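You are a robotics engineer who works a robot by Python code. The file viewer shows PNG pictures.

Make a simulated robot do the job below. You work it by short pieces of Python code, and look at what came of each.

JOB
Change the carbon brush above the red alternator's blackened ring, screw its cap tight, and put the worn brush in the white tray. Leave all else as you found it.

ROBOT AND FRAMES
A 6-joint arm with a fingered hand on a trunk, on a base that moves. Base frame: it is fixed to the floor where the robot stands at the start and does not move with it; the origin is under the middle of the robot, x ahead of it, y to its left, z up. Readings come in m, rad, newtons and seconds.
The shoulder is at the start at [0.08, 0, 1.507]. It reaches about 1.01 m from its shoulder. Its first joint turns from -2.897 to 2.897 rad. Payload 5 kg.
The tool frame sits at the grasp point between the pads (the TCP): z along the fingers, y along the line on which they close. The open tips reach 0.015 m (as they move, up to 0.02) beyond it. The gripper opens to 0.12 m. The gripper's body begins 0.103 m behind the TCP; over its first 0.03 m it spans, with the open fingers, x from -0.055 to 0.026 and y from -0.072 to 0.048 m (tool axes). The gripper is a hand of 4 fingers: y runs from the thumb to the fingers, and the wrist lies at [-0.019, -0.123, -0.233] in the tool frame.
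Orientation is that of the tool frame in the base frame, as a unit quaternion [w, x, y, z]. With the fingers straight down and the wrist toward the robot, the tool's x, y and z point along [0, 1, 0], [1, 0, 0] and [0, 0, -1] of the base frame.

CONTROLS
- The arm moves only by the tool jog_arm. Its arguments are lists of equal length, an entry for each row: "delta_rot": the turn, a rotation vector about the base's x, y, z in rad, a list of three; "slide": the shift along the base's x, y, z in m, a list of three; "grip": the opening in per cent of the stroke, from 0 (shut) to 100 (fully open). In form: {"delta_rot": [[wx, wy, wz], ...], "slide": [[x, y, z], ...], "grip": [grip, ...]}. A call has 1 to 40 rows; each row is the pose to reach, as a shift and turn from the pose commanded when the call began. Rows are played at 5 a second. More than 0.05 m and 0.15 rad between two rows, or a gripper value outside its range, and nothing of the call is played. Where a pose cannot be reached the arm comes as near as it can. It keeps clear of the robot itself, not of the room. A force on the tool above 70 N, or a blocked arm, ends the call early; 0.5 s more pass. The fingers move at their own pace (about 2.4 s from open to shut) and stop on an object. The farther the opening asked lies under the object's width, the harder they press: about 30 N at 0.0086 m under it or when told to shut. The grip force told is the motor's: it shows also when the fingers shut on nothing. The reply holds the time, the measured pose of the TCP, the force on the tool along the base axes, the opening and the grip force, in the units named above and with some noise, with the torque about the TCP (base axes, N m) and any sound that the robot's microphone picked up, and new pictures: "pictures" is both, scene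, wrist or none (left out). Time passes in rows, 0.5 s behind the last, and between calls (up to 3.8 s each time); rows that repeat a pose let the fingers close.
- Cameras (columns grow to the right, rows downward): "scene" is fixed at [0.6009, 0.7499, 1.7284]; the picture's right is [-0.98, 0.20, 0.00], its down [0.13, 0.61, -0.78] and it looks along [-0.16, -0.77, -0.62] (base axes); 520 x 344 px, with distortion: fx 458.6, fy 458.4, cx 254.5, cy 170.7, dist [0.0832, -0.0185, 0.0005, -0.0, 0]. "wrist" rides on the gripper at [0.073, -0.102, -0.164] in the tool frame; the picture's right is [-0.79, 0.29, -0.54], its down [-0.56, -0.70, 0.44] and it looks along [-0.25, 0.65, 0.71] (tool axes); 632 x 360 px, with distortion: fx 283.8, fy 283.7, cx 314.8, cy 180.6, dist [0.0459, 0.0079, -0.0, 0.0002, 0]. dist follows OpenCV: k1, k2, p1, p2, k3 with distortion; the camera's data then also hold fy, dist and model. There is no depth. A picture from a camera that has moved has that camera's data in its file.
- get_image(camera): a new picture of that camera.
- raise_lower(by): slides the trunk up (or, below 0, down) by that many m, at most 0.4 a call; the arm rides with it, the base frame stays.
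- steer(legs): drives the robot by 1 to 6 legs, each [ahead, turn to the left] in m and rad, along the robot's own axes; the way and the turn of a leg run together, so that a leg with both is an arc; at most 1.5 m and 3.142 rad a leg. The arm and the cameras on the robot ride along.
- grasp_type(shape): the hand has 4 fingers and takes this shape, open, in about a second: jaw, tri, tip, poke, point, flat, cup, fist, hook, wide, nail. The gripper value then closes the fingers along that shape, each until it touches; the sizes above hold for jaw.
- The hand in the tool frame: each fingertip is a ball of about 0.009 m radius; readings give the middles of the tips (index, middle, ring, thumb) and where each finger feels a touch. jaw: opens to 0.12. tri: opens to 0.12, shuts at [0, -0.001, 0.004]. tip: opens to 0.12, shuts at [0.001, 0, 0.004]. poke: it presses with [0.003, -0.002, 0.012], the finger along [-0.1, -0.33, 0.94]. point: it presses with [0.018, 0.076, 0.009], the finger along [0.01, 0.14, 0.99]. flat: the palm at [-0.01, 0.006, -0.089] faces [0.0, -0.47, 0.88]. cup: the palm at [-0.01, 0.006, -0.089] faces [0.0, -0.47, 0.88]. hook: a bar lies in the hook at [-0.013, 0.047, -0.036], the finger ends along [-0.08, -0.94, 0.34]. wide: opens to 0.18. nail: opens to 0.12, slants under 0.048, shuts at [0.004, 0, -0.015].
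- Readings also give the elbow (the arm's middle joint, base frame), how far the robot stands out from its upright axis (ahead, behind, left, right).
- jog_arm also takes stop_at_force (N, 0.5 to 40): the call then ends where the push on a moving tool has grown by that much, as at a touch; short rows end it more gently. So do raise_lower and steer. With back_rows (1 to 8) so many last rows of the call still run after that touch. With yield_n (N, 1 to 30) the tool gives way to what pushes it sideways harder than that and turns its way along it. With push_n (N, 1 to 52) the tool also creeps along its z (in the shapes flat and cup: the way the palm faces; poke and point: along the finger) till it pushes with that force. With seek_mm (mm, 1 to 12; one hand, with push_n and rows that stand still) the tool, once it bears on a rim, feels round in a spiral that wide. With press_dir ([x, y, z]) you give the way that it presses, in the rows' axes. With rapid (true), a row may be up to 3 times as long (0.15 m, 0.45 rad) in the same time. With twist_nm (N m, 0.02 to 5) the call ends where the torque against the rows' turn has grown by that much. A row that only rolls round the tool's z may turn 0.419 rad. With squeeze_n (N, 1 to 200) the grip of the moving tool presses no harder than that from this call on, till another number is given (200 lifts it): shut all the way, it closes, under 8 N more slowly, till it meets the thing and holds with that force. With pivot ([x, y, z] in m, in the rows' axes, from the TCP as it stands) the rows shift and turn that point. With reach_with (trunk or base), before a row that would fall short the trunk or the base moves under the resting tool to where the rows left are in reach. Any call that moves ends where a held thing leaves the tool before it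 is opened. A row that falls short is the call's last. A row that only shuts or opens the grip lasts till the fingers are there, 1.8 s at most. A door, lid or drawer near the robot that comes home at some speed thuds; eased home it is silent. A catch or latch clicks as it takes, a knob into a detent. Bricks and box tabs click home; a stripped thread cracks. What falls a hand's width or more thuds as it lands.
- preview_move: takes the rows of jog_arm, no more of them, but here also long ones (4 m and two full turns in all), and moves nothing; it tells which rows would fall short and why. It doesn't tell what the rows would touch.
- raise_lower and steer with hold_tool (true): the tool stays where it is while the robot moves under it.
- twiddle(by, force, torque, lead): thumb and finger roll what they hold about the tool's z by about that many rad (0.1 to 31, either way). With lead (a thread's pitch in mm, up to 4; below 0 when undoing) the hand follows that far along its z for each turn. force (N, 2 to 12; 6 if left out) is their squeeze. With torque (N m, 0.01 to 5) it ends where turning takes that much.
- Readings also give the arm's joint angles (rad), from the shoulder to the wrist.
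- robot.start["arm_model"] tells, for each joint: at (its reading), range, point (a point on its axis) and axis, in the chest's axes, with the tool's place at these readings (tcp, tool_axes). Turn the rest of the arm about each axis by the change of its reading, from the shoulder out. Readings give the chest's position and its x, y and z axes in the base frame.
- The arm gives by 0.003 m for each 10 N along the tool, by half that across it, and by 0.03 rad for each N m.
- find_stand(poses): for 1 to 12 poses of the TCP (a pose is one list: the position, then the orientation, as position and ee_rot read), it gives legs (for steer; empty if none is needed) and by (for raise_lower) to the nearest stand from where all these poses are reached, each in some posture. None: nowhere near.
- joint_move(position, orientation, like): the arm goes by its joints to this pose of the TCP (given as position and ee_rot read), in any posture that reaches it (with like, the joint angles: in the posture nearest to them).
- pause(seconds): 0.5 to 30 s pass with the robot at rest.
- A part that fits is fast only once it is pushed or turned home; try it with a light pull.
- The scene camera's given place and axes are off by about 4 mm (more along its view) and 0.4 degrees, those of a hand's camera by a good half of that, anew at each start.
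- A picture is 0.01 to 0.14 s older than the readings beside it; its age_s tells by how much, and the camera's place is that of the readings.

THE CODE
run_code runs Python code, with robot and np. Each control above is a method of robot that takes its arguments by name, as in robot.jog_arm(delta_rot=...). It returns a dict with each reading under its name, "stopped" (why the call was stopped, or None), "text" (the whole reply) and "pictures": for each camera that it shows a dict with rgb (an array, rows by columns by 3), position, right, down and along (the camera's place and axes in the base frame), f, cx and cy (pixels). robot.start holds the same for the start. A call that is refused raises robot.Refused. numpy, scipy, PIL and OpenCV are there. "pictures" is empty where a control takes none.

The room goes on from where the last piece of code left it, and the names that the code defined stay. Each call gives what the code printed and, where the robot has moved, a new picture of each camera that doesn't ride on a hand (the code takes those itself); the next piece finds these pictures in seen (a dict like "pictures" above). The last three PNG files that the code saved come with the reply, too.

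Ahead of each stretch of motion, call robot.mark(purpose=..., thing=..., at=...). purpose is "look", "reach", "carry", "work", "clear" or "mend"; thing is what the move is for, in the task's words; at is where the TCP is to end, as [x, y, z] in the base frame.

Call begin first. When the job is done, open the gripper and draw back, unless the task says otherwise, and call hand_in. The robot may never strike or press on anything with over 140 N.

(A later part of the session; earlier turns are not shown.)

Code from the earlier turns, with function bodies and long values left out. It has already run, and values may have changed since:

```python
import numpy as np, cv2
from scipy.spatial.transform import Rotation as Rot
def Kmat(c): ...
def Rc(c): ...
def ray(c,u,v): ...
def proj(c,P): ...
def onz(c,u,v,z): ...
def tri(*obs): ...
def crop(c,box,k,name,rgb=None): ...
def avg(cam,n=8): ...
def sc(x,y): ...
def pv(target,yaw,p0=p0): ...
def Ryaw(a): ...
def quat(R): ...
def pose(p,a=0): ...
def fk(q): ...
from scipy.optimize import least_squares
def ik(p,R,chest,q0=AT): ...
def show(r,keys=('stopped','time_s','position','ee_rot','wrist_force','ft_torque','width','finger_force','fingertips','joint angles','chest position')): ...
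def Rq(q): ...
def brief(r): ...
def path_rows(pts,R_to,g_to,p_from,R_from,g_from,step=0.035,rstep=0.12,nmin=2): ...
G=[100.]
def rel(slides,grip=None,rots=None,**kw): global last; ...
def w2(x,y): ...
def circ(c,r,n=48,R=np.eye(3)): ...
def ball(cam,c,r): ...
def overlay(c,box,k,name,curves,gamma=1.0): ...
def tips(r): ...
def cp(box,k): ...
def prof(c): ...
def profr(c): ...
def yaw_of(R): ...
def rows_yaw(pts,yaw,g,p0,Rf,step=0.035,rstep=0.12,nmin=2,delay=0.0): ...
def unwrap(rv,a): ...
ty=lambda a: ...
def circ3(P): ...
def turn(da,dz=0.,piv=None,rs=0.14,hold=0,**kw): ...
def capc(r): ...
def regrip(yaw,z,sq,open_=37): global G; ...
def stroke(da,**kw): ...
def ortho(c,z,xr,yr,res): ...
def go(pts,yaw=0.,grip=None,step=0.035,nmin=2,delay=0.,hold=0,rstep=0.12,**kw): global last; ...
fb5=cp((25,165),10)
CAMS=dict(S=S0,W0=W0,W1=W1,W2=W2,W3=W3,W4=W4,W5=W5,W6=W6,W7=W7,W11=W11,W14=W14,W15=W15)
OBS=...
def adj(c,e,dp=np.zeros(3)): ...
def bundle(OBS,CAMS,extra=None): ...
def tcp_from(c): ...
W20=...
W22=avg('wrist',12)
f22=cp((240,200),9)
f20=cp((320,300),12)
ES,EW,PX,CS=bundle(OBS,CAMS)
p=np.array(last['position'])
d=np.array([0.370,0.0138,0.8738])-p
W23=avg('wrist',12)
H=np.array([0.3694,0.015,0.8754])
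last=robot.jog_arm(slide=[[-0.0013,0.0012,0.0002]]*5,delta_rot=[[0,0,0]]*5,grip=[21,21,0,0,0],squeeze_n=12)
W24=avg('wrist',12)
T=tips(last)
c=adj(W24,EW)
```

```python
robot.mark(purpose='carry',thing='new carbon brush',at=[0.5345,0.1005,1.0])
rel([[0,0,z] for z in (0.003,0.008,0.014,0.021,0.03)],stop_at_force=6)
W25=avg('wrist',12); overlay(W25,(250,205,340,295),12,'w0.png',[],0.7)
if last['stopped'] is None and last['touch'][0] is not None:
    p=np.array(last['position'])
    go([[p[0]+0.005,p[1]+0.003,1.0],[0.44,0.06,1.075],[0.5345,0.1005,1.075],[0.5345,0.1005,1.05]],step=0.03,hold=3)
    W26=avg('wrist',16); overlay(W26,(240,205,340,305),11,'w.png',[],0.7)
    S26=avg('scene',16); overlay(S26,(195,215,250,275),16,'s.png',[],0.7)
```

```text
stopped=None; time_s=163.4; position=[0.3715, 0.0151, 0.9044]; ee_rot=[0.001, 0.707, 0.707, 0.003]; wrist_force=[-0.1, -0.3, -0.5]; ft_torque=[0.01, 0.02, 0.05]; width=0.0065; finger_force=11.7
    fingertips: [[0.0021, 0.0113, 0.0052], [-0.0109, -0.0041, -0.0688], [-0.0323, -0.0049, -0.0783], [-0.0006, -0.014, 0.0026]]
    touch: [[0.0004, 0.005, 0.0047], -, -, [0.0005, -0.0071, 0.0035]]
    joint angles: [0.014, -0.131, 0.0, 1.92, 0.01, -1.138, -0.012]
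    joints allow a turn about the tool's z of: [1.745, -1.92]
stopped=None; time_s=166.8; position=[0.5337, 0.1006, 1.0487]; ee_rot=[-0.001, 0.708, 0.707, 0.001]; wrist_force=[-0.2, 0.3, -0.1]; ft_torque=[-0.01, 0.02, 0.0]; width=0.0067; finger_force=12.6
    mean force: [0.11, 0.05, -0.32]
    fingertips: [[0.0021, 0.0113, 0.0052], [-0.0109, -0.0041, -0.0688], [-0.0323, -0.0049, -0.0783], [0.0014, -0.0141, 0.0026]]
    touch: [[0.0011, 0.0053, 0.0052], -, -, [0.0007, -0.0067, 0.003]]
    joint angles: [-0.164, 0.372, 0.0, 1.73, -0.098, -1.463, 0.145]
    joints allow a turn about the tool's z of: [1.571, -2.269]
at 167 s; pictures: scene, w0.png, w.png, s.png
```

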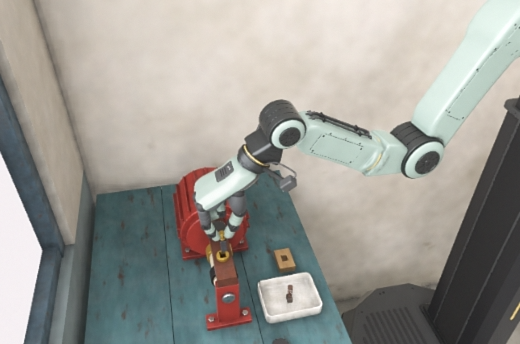

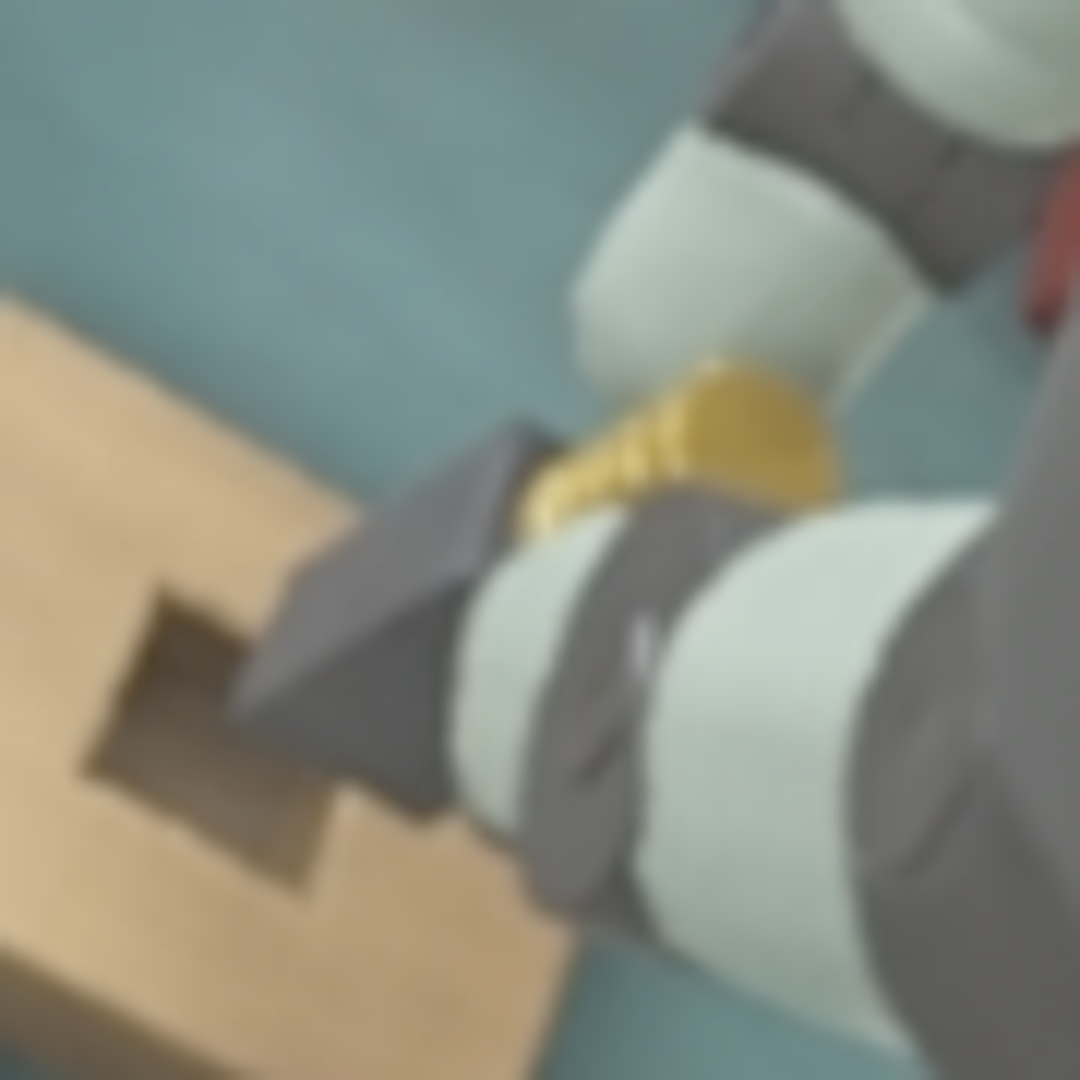

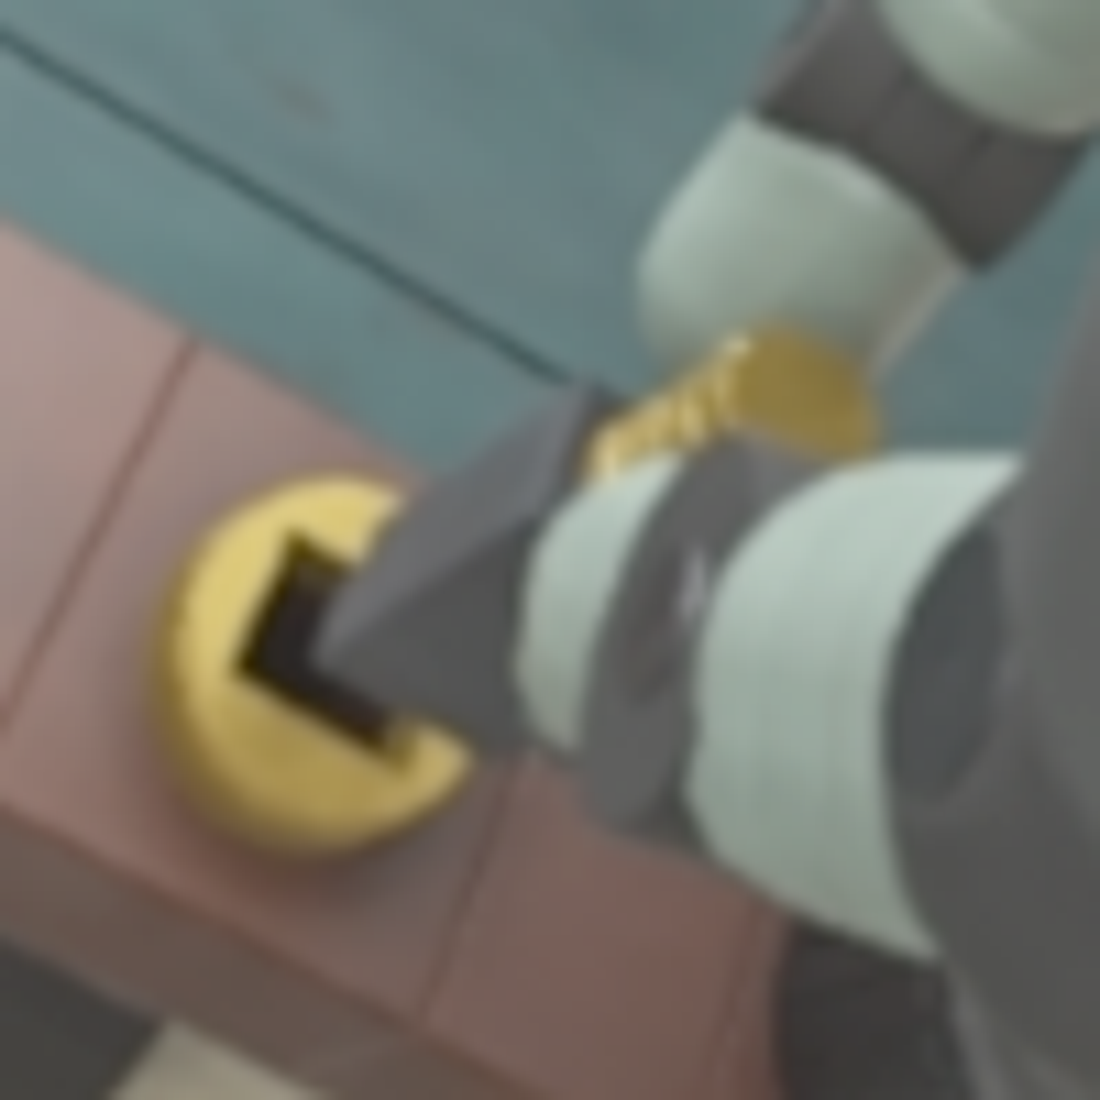

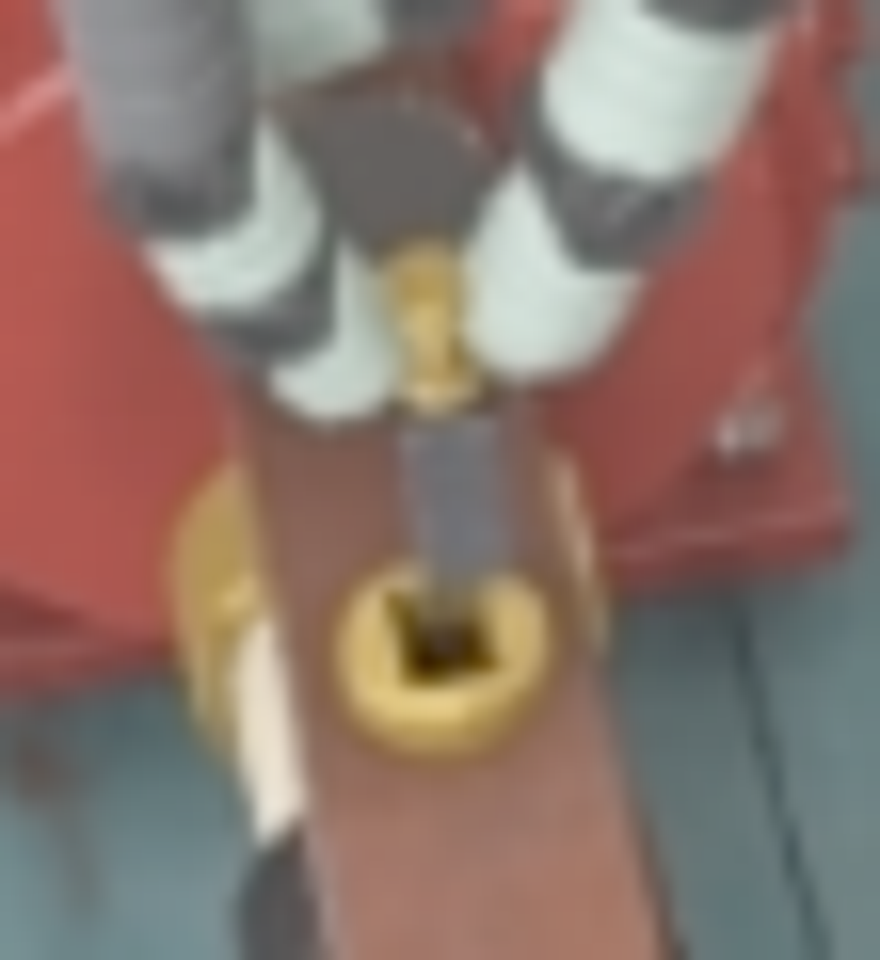

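```python
f25=cp((250,205),12); f26=cp((240,205),11); fs26=cp((195,215),16)
SL=np.array([0.5334,0.1012,0.9866]); sw,sl_=0.0123/2,0.0162/2
slot={'A':SL+[sw,sl_,0],'B':SL+[-sw,sl_,0],'C':SL+[-sw,-sl_,0],'D':SL+[sw,-sl_,0]}
bw,bl=0.0112/2,0.0152/2
def bpts(x):
    c=x[:3];R=Rot.from_rotvec(x[3:6]).as_matrix();L=x[6]
    P={}
    for n,(a,b) in dict(A=(1,1),B=(-1,1),C=(-1,-1),D=(1,-1)).items():
        P['b'+n]=c+R@[a*bw,b*bl,0];P['t'+n]=c+R@[a*bw,b*bl,L]
    P['h']=c+R@[0,0,L+0.0183];return P
def fitb(Wc,wobs,sobs_slot,sobs,x0,Sc=None):
    Sc=CS['S']
    def f(x):
        cam=adj(Wc,EW,x[7:10]);P=bpts(x);r=[x[7:10]/0.001,[(x[6]-0.031)/0.001]]
        for n,uv in wobs.items(): r.append((proj(cam,P[n])-uv)/0.4)
        for n,uv in sobs_slot.items(): r.append((proj(cam,slot[n])-uv)/0.25)
        for n,uv in sobs.items(): r.append((proj(Sc,P[n])-uv)/0.35)
        return np.concatenate(r)
    s=least_squares(f,x0,x_scale=0.001);print('res',s.fun.round(1));return s.x
wobs=dict(tA=f25(522,412),bA=f25(292,572),bB=f25(222,718),bC=f25(425,830),h=f25(757,455))
x=fitb(W26,wobs,dict(A=f26(295,530),B=f26(232,673),C=f26(402,775)),dict(tA=fs26(400,420),tB=fs26(500,412),bA=fs26(420,585),bB=fs26(515,575),h=fs26(428,275)),np.r_[0.533,0.101,1.0,0,0,0,0.031,0,0,0])
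print('bottom-slot',x[:3]-SL,'rot',x[3:6],'L',x[6],'cam',x[7:],'head',bpts(x)['h'])
def boxc(P): return [np.array([P['b'+k] for k in 'ABCDA']),np.array([P['t'+k] for k in 'ABCDA'])]+[np.array([P['b'+k],P['t'+k]]) for k in 'ABC']
sc_=np.array([slot[k] for k in 'ABCDA'])
P=bpts(x);Rb=Rot.from_rotvec(x[3:6]).as_matrix()
overlay(adj(W26,EW,x[7:10]),(245,225,325,290),14,'w.png',boxc(P)+[sc_,circ(P['h'],0.0058,R=Rb),circ(SL,0.0145)],0.6)
c=dict(CS['S']);c['rgb']=S26['rgb'];overlay(c,(205,225,240,270),22,'s.png',boxc(P)+[sc_,circ(P['h'],0.0058,R=Rb),circ(SL,0.0145)],0.6)
```

```text
res [-0.2  0.   0.1  0.4  0.3  0.3  0.3 -0.2  1.6 -0.2 -1.1 -0.1  0.  -0.3
 -0.4  0.4 -1.4  0.   1.1 -0.1  1.4  1.1 -0.9 -0.3  1.6  1.  -0.1 -0.1
  0.5  0.1]
bottom-slot [-0.0033 -0.0006  0.0167] rot [-0.0047  0.043  -0.0096] L 0.031445766353798685 cam [-0.0002  0.      0.0001] head [0.5323 0.1008 1.053 ]
at 167 s; pictures: w.png, s.png
```

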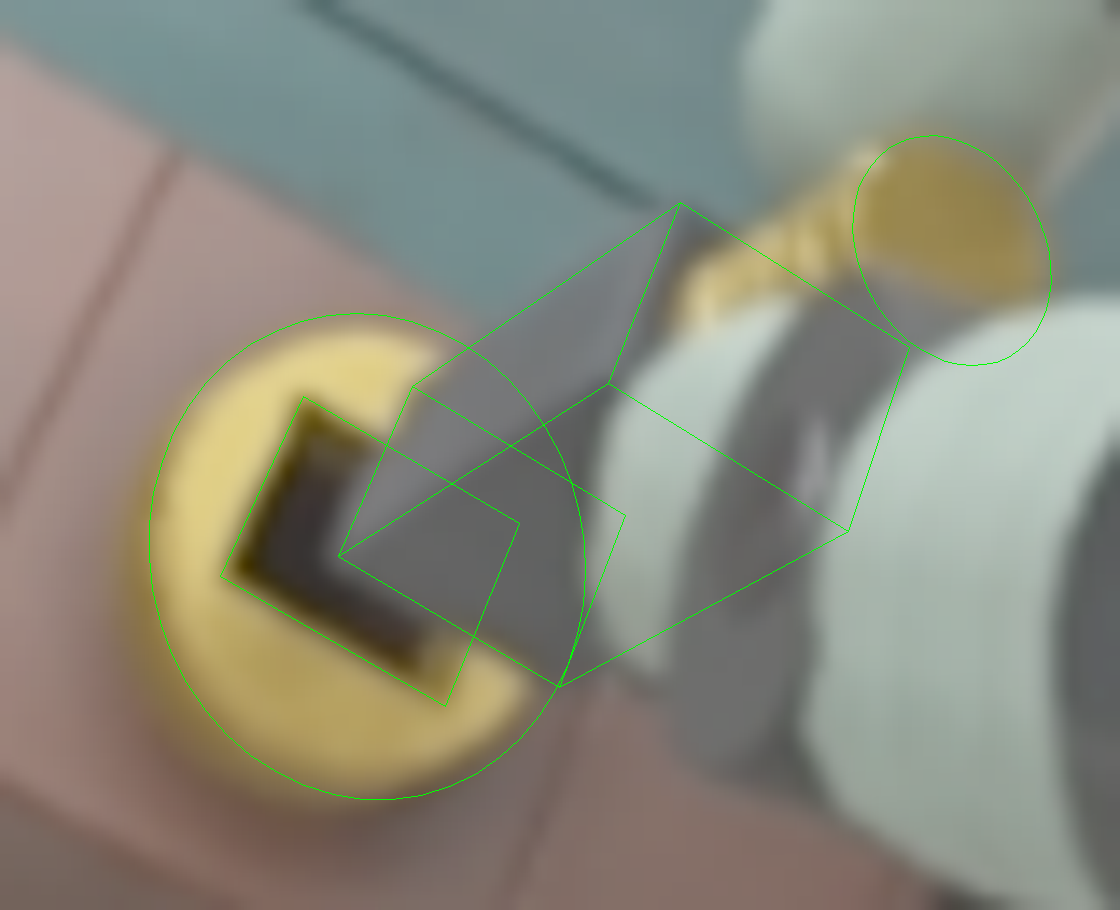

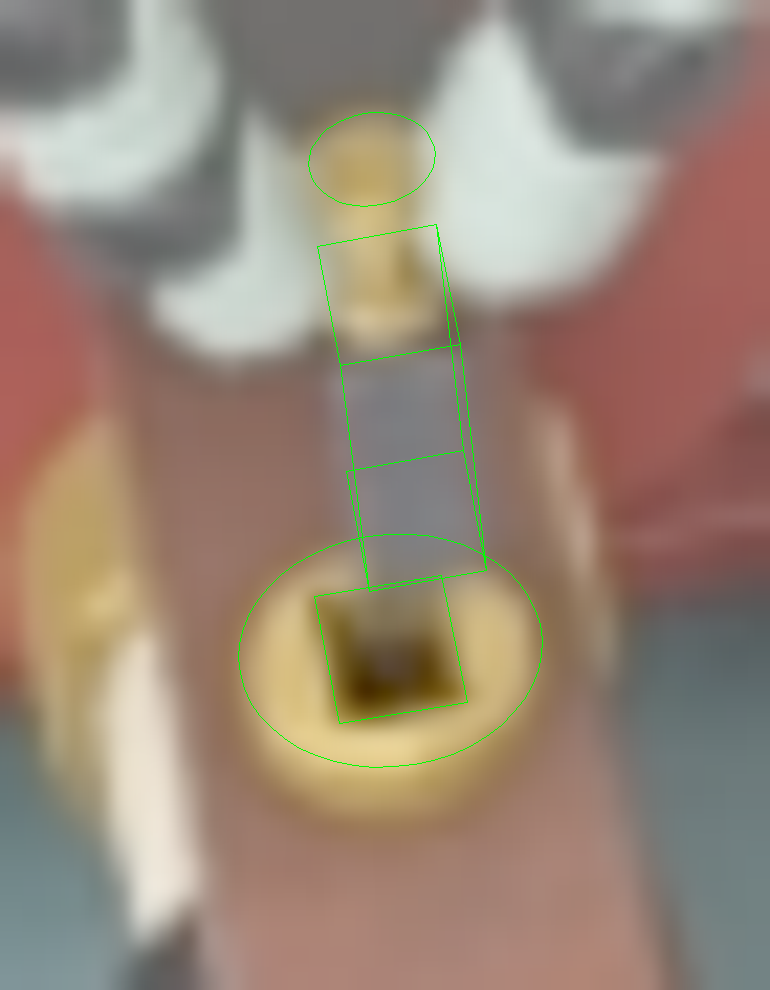

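```python
piv=np.array([0.5301,0.1004,1.002])-np.array(last['position'])
d=np.array([0.0030,0.0007,-0.0115]); rv=np.array([0,-0.035,0.005])
rel([d*[0.5,0.5,0.3],d*[1,1,0.7],d,d,d],rots=[rv*0.5,rv,rv,rv,rv],pivot=[float(v) for v in piv],stop_at_force=2.0)
W27=avg('wrist',16); overlay(W27,(245,225,325,290),14,'w.png',[],0.6)
S27=avg('scene',16); overlay(S27,(205,225,240,270),22,'s.png',[],0.6)
```

```text
stopped=None; time_s=168.1; position=[0.5349, 0.1002, 1.0392]; ee_rot=[0.012, 0.705, 0.709, 0.009]; wrist_force=[-0.1, 0.0, -0.4]; ft_torque=[-0.03, -0.02, -0.03]; width=0.0067; finger_force=12.1
    mean force: [0.06, 0.01, -0.23]
    fingertips: [[0.0021, 0.0113, 0.0052], [-0.0109, -0.0041, -0.0688], [-0.0323, -0.0049, -0.0783], [0.0014, -0.0141, 0.0026]]
    touch: [[0.0012, 0.0048, 0.0053], -, -, [0.0017, -0.0069, 0.0027]]
    joint angles: [-0.168, 0.346, 0.0, 1.721, -0.105, -1.4, 0.141]
    joints allow a turn about the tool's z of: [1.571, -2.443]
at 168 s; pictures: scene, w.png, s.png
```

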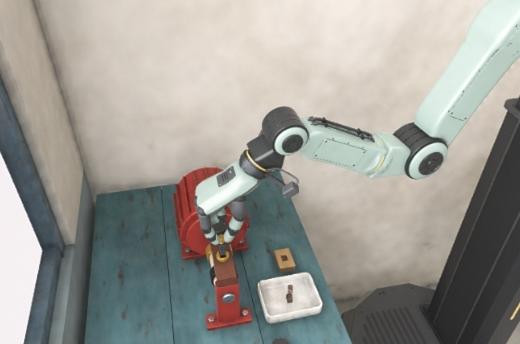

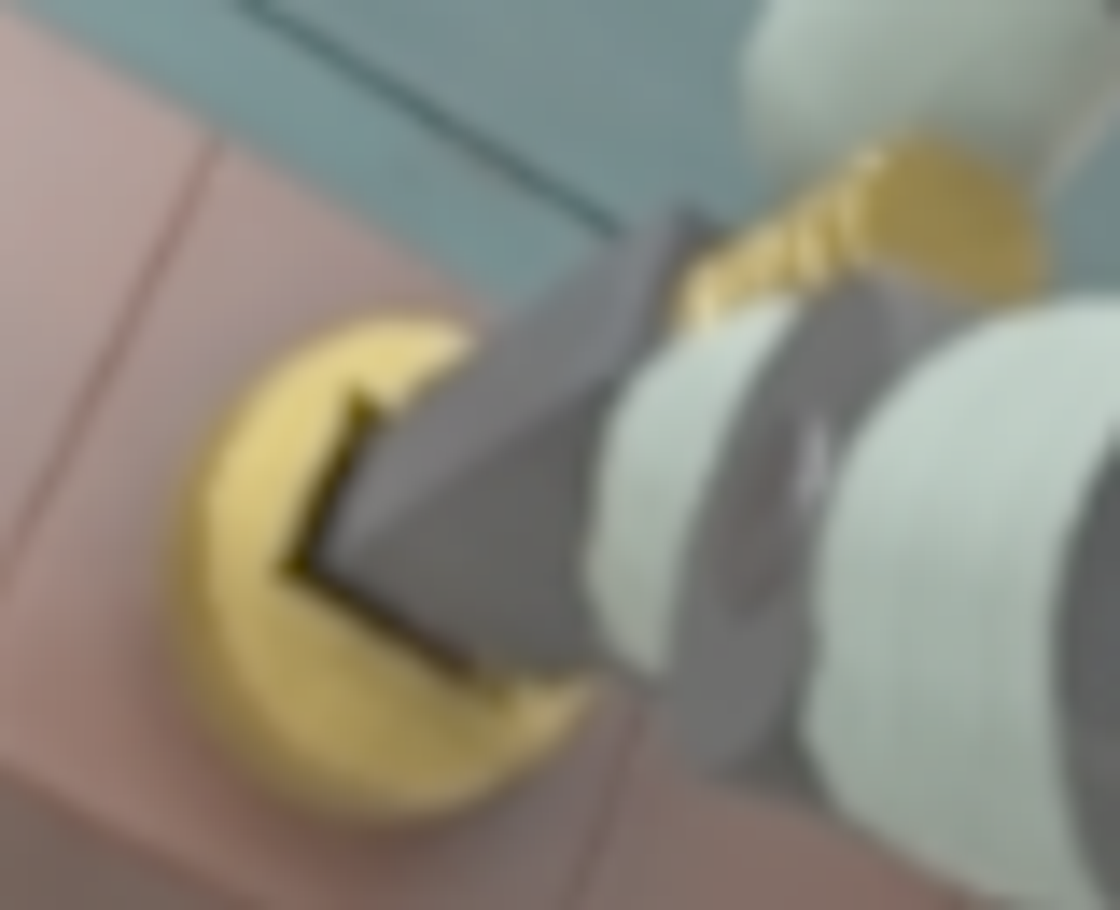

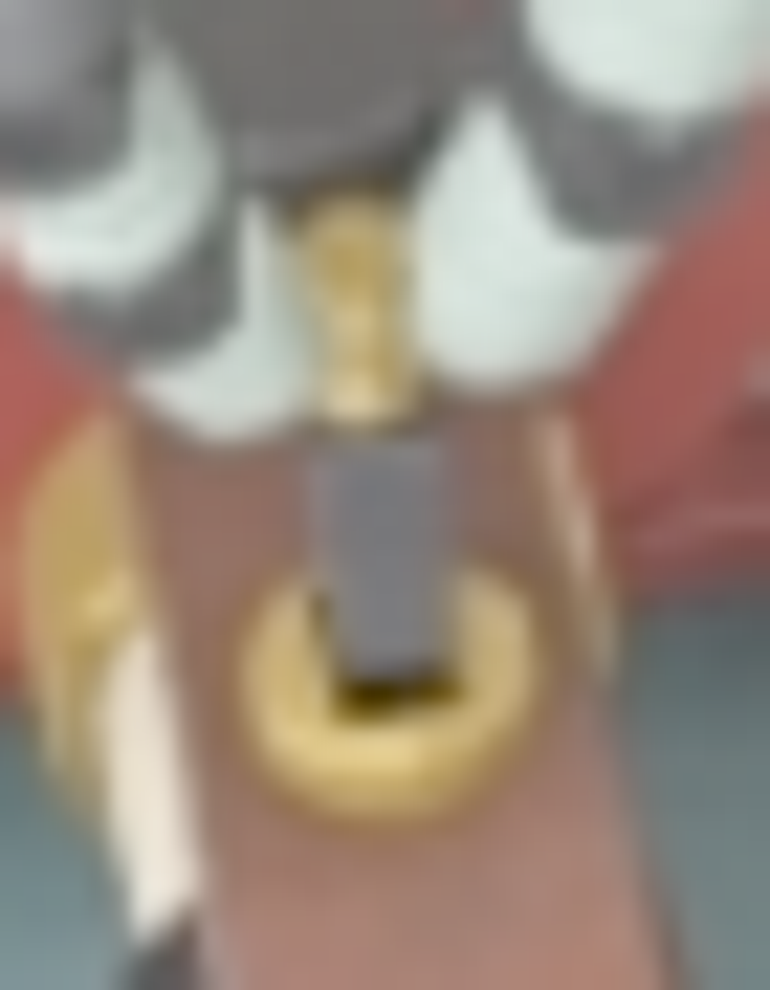

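```python
robot.mark(purpose='work',thing='new carbon brush',at=[0.535,0.1005,1.0])
rel([[0,0.0003,-z] for z in (0.0015,0.003,0.0045,0.006,0.008,0.010,0.013)],stop_at_force=1.8)
W28=avg('wrist',12); overlay(W28,(245,225,325,290),14,'w.png',[],0.6)
S28=avg('scene',12); overlay(S28,(205,225,240,270),22,'s.png',[],0.6)
```

```text
stopped=None; time_s=169.8; position=[0.5355, 0.1015, 1.025]; ee_rot=[0.01, 0.705, 0.709, 0.009]; wrist_force=[0.0, -0.5, 0.4]; ft_torque=[0.02, -0.03, 0.01]; width=0.0067; finger_force=11.4
    fingertips: [[0.0021, 0.0113, 0.0052], [-0.0109, -0.0041, -0.0688], [-0.0323, -0.0049, -0.0783], [0.0014, -0.0141, 0.0026]]
    touch: [[0.0011, 0.0048, 0.0052], -, -, [0.001, -0.0067, 0.003]]
    joint angles: [-0.168, 0.335, 0.0, 1.696, -0.105, -1.365, 0.145]
    joints allow a turn about the tool's z of: [1.745, -2.269]
at 170 s; pictures: scene, w.png, s.png
```

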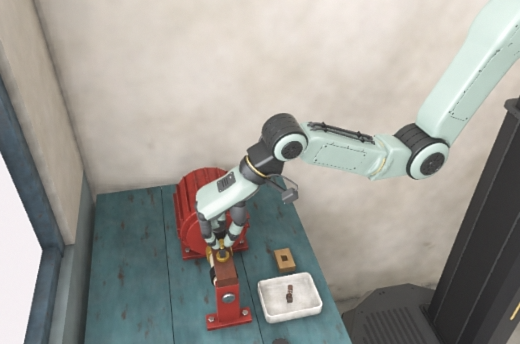

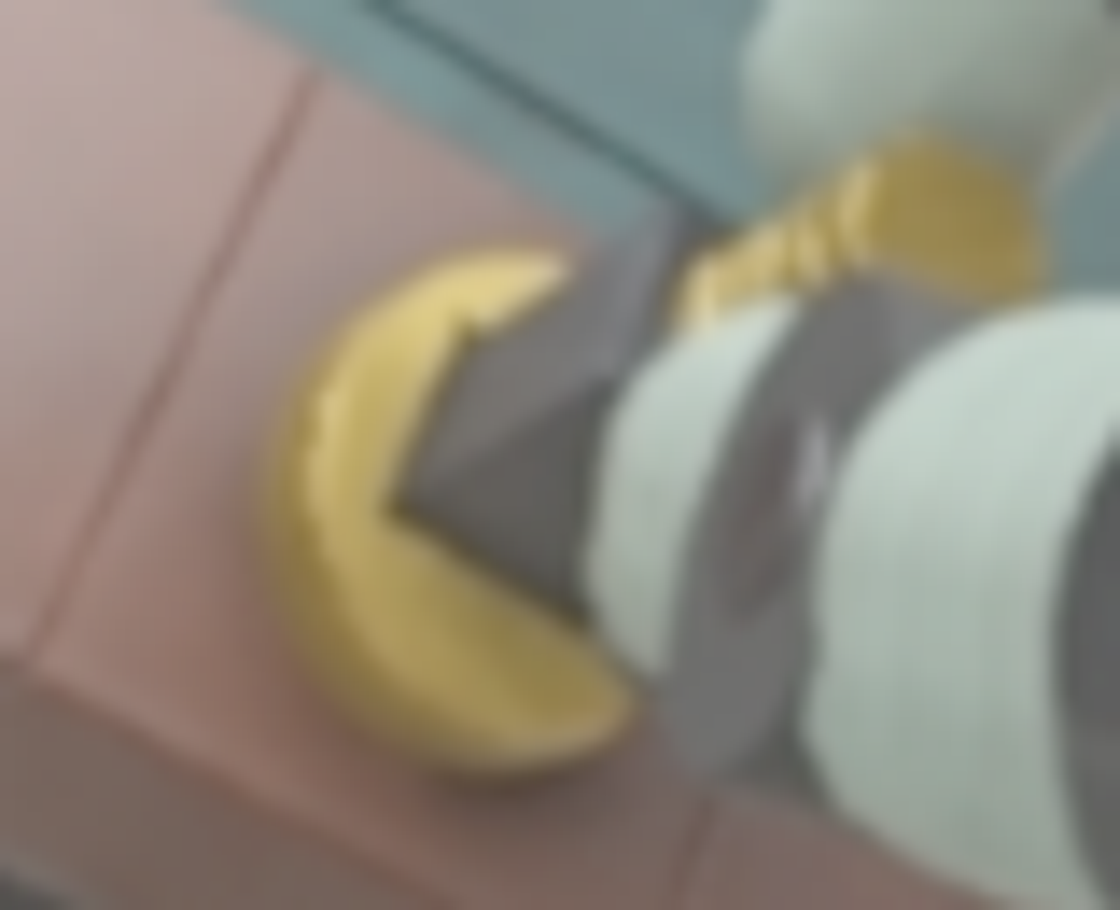

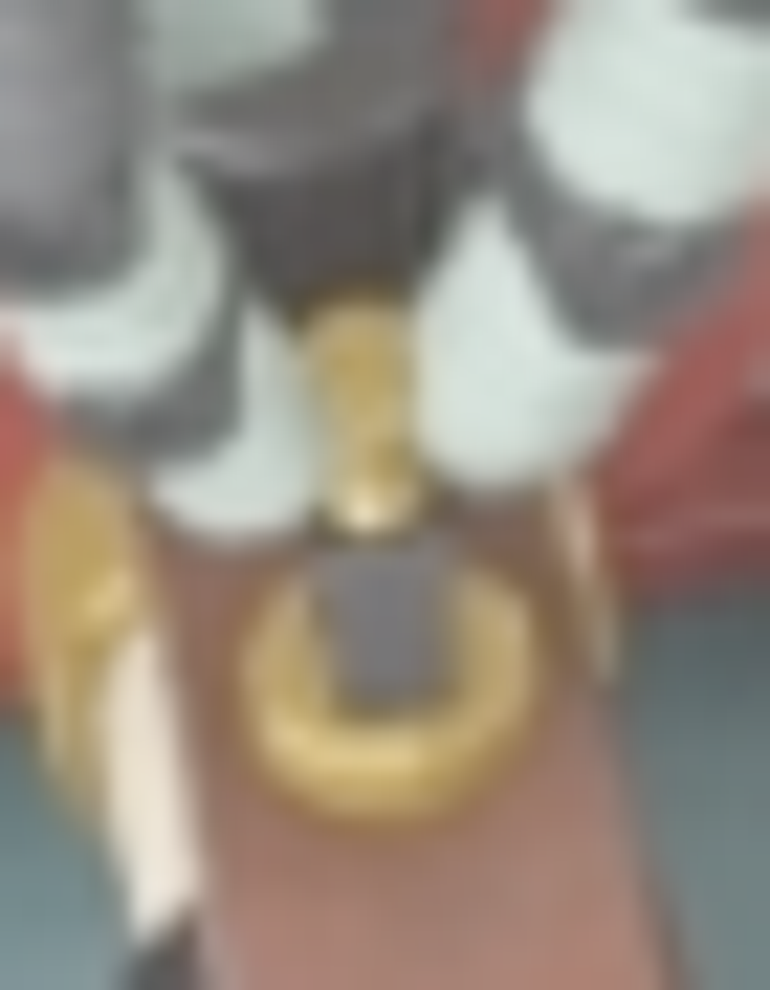

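```python
rel([[-0.0003,0,-z] for z in (0.004,0.008,0.012,0.016,0.020,0.023,0.026,0.028,0.030)],stop_at_force=2.5)
print(tips(last))
W29=avg('wrist',8); overlay(W29,(260,185,360,285),10,'w.png',[],0.7)
```

```text
stopped=stopped in row 9: the force on the tool changed by as much as was asked; the commanded pose now lies on the row's line, as far along as the tool got; time_s=172.2; position=[0.5348, 0.1012, 1.0001]; ee_rot=[0.011, 0.705, 0.709, 0.01]; wrist_force=[0.5, -0.2, -0.9]; ft_torque=[0.02, -0.02, 0.0]; width=0.0067; finger_force=12.0
    fingertips: [[0.0021, 0.0113, 0.0052], [-0.0109, -0.0041, -0.0688], [-0.0323, -0.0049, -0.0783], [0.0014, -0.0141, 0.0026]]
    touch: [[0.0008, 0.0054, 0.0052], -, -, [-0.0002, -0.0058, 0.0033]]
    joint angles: [-0.169, 0.314, 0.0, 1.653, -0.106, -1.3, 0.154]
    joints allow a turn about the tool's z of: [2.094, -2.269]
    stopped in row 9: the force on the tool changed by as much as was asked; the commanded pose now lies on the row's line, as far along as the tool got
[[0.5462 0.1034 0.9952]
 [0.5287 0.0904 1.0688]
 [0.5278 0.069  1.0783]
 [0.5208 0.1025 0.9971]]
at 172 s; pictures: scene, w.png
```

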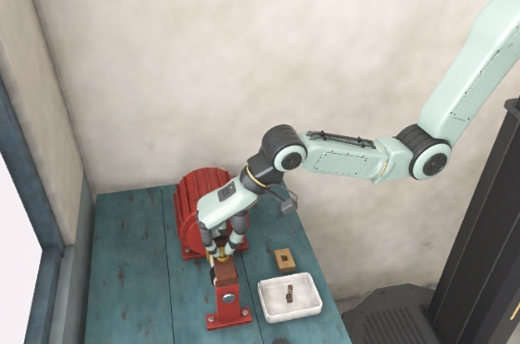

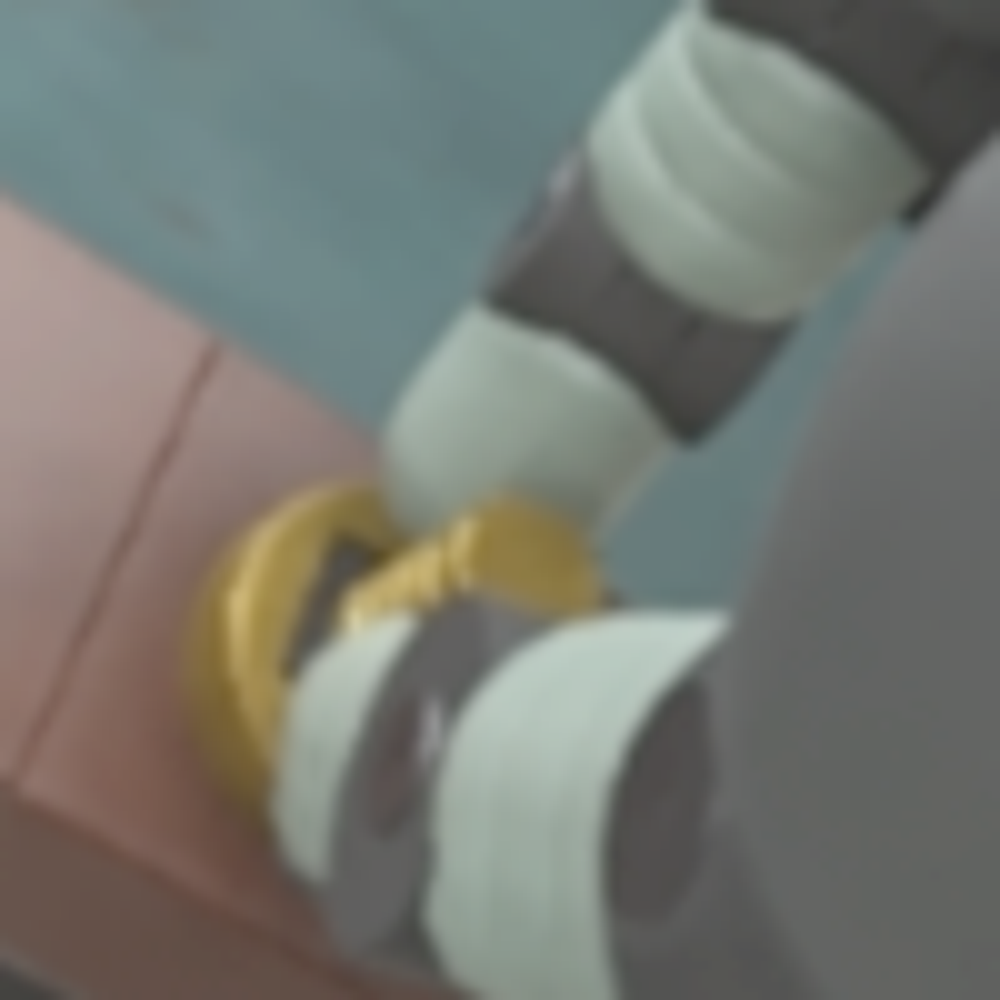

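```python
robot.mark(purpose='clear',thing='new carbon brush',at=[0.533,0.102,1.035])
last=robot.jog_arm(slide=[[0,0,0],[0,0,0.006],[0,0,0.02],[-0.001,0,0.033]],delta_rot=[[0,0,0],[0,0.01,0],[0,0.02,0],[0,0.03,0]],grip=[28]*4); G[0]=28; brief(last)
W30=avg('wrist',12); S30=avg('scene',12)
H0=np.array([0.5334,0.1013,1.0007])
overlay(adj(W30,EW),(250,205,340,295),11,'w.png',[circ(H0,0.0058),sc_],0.7)
c=dict(CS['S']);c['rgb']=S30['rgb'];overlay(c,(200,230,250,280),18,'s.png',[circ(H0,0.0058),sc_],0.7)
```

```text
stopped=None; time_s=174.4; position=[0.5326, 0.1013, 1.0336]; ee_rot=[0.001, 0.705, 0.709, 0.003]; wrist_force=[0.1, 0.9, -0.2]; ft_torque=[-0.01, 0.0, 0.0]; width=0.0351; finger_force=0.1
    fingertips: [[0.0006, 0.0263, 0.0045], [-0.0112, -0.0041, -0.0557], [-0.0333, -0.0074, -0.0647], [0.0004, -0.0267, 0.0025]]
    joint angles: [-0.166, 0.351, 0.0, 1.707, -0.096, -1.414, 0.143]
    joints allow a turn about the tool's z of: [1.571, -2.269]
at 174 s; pictures: scene, w.png, s.png
```

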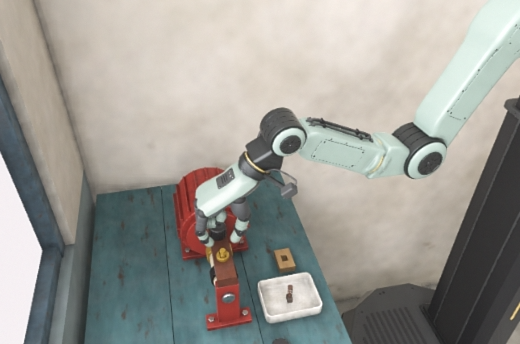

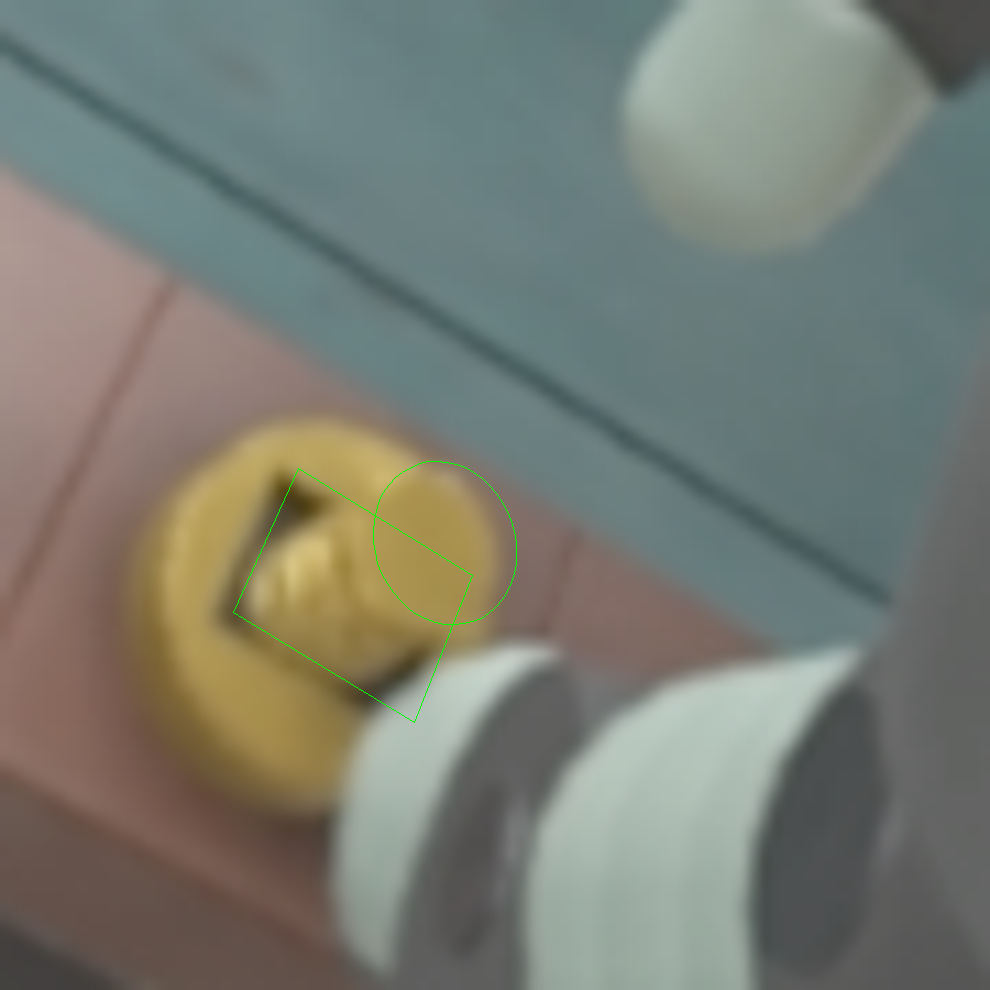

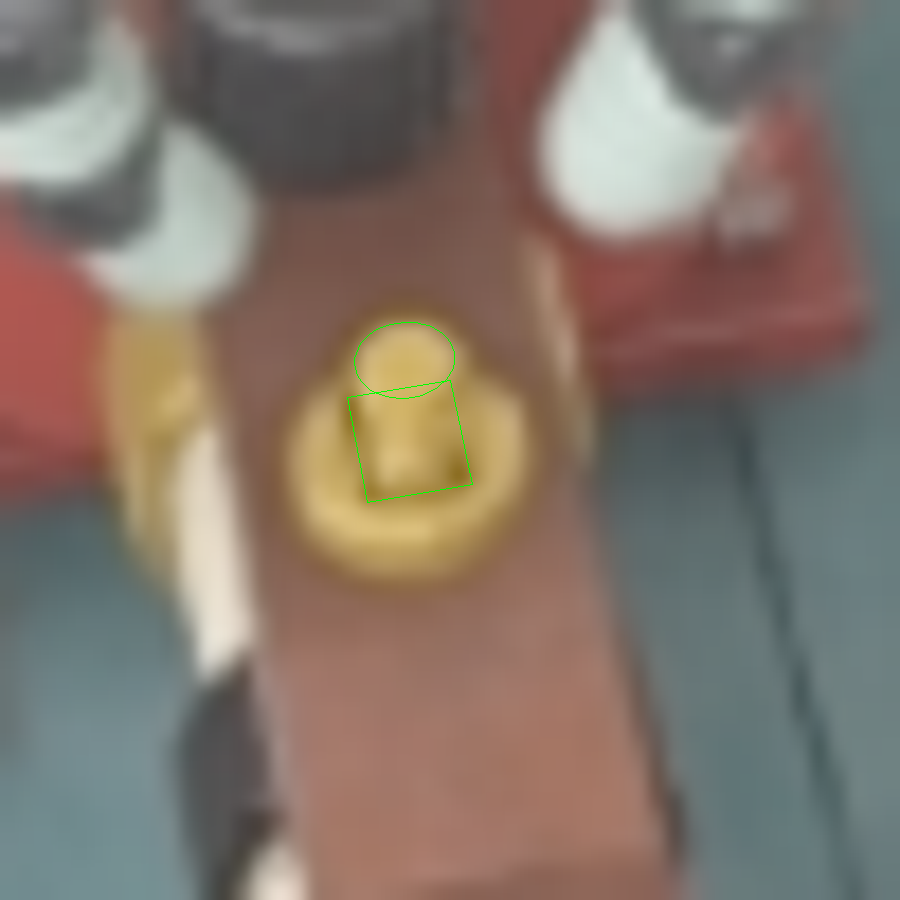

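```python
print(onz(CS['W20'],*w2(355,262),0.847),tri((CS['W20'],*w2(355,262)),(CS['W14'],*w2(211,585))))
robot.mark(purpose='reach',thing='cap',at=[0.44,0.246,0.841])
go([[0.50,0.16,1.05],[0.445,0.243,1.02],[0.44,0.246,0.93]],yaw=0.45,grip=60,step=0.04)
last=robot.grasp_type(shape='tri'); G[0]=100; brief(last)
go([0.44,0.246,0.878],yaw=0.45,grip=45,step=0.015,hold=1)
W31=avg('wrist',8); overlay(W31,(230,190,370,330),7,'w.png',[],0.7)
```

```text
[0.4398 0.2483 0.847 ] (array([0.4409, 0.2487, 0.8455]), [0.0, 0.0])
stopped=None; time_s=176.6; position=[0.4421, 0.2456, 0.9299]; ee_rot=[0.0, 0.532, 0.847, -0.005]; wrist_force=[0.5, -0.3, 0.4]; ft_torque=[-0.01, -0.02, 0.0]; width=0.0707; finger_force=0.0
    fingertips: [[0.0006, 0.0448, 0.0054], [-0.0112, -0.0041, -0.0557], [-0.0333, -0.0074, -0.0647], [-0.0003, -0.0458, 0.0027]]
    joint angles: [-0.4, 0.194, 0.0, 1.627, 0.03, -1.183, -0.056]
    joints allow a turn about the tool's z of: [2.443, -2.094]
stopped=None; time_s=177.5; position=[0.4418, 0.2454, 0.9302]; ee_rot=[-0.001, 0.531, 0.847, -0.004]; wrist_force=[-0.3, -0.1, 0.0]; ft_torque=[0.0, 0.0, 0.0]; width=0.1095; finger_force=0.0
    fingertips: [[0.012, 0.0681, 0.0036], [-0.0121, 0.0603, 0.0057], [-0.0333, -0.0074, -0.0647], [-0.0002, -0.0705, 0.0028]]
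    joint angles: [-0.4, 0.192, 0.0, 1.627, 0.03, -1.183, -0.056]
stopped=None; time_s=179.3; position=[0.4386, 0.2472, 0.8783]; ee_rot=[0.002, 0.532, 0.846, 0.001]; wrist_force=[-0.2, -0.5, 0.0]; ft_torque=[-0.02, -0.01, 0.0]; width=0.0552; finger_force=0.1
    fingertips: [[0.0112, 0.036, 0.0053], [-0.012, 0.0373, 0.0047], [-0.033, -0.0079, -0.066], [0.0, -0.0379, 0.0039]]
    joint angles: [-0.401, 0.175, 0.0, 1.496, 0.033, -1.021, -0.058]
    joints allow a turn about the tool's z of: [2.094, -1.745]
at 179 s; pictures: scene, w.png
```

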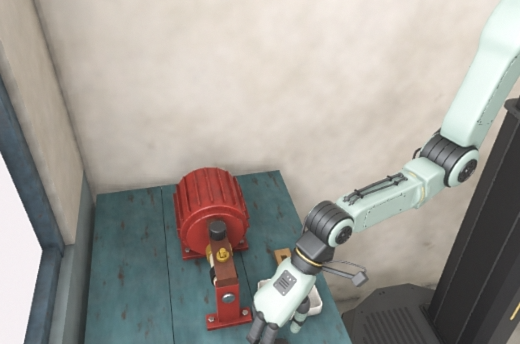

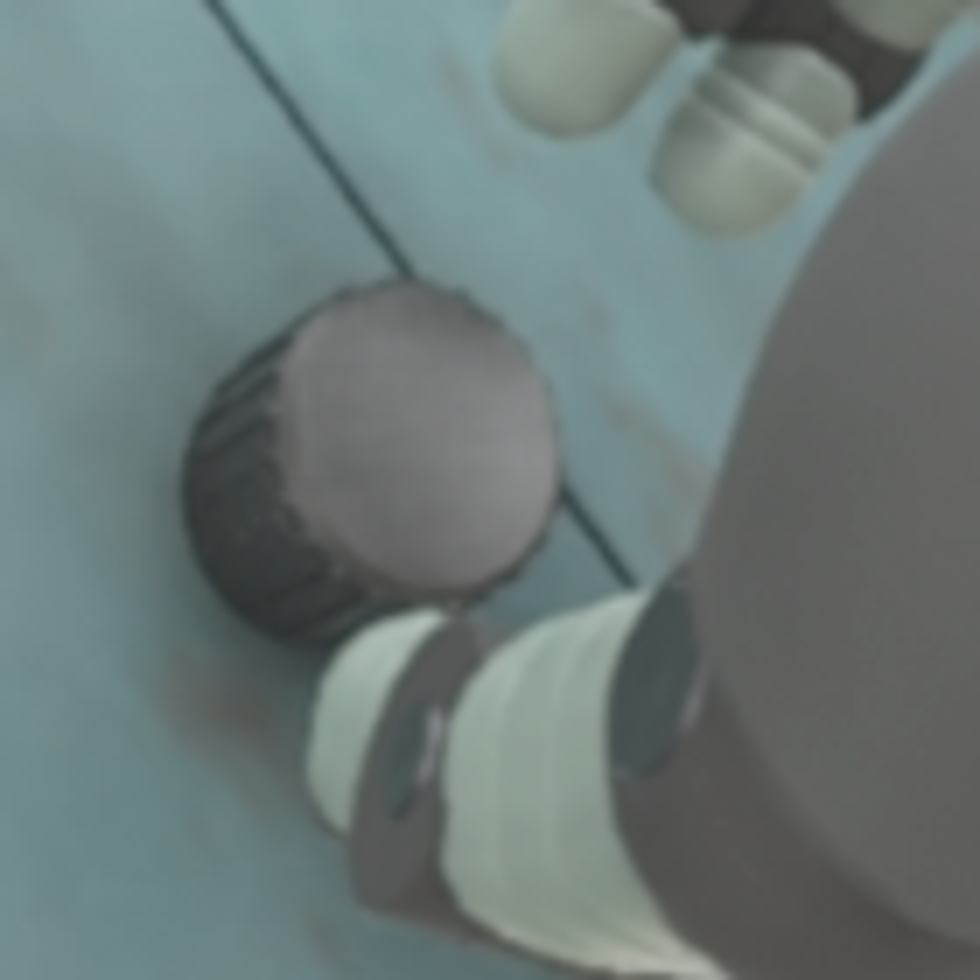

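```python
f31=cp((230,190),7)
cc=onz(adj(W31,EW),*f31(418,437),0.846); print(cc)
tgt=np.r_[cc[:2],0.8405]-0.0015*ty(0.45); print(tgt)
p=np.array(last['position']); d=tgt-p
rel([d*[0.5,0.5,0.25],d*[1,1,0.55],d*[1,1,0.85],d],grip=38)
rel([[0,0,0]]*3,grip=0,squeeze_n=14)
c,rr=capc(last); print(c,rr,np.array(last['position'])+Rq(last['ee_rot'])@c)
W32=avg('wrist',8); overlay(W32,(260,190,370,300),9,'w.png',[],0.7)
```

```text
[0.4403 0.2469 0.846 ]
[0.439  0.2462 0.8405]
stopped=None; time_s=180.5; position=[0.4391, 0.2456, 0.8393]; ee_rot=[0.001, 0.532, 0.846, 0.0]; wrist_force=[0.9, -0.6, 0.4]; ft_torque=[0.02, -0.02, 0.0]; width=0.0452; finger_force=0.1
    fingertips: [[0.0107, 0.0316, 0.0055], [-0.0117, 0.0319, 0.0049], [-0.0332, -0.0079, -0.065], [-0.0005, -0.0337, 0.0031]]
    joint angles: [-0.398, 0.182, 0.0, 1.375, 0.038, -0.911, -0.066]
    joints allow a turn about the tool's z of: [1.92, -1.571]
stopped=None; time_s=182.0; position=[0.4386, 0.2455, 0.839]; ee_rot=[0.002, 0.532, 0.846, 0.001]; wrist_force=[0.3, 0.2, 0.2]; ft_torque=[0.03, 0.01, 0.0]; width=0.0286; finger_force=10.6
    mean force: [0.24, -0.17, 0.08]
    fingertips: [[0.0114, 0.0231, 0.0055], [-0.0117, 0.0222, 0.0039], [-0.0324, -0.0081, -0.0707], [-0.0001, -0.0245, 0.0029]]
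    touch: [[0.0078, 0.0162, 0.0046], [-0.0074, 0.0155, 0.0041], -, [0.0001, -0.0176, 0.0031]]
    joint angles: [-0.4, 0.182, 0.0, 1.377, 0.038, -0.909, -0.065]
    joints allow a turn about the tool's z of: [1.92, -1.571]
[ 0.0009 -0.      0.    ] 0.017607472804014982 [0.4382 0.2463 0.839 ]
at 182 s; pictures: scene, w.png
```

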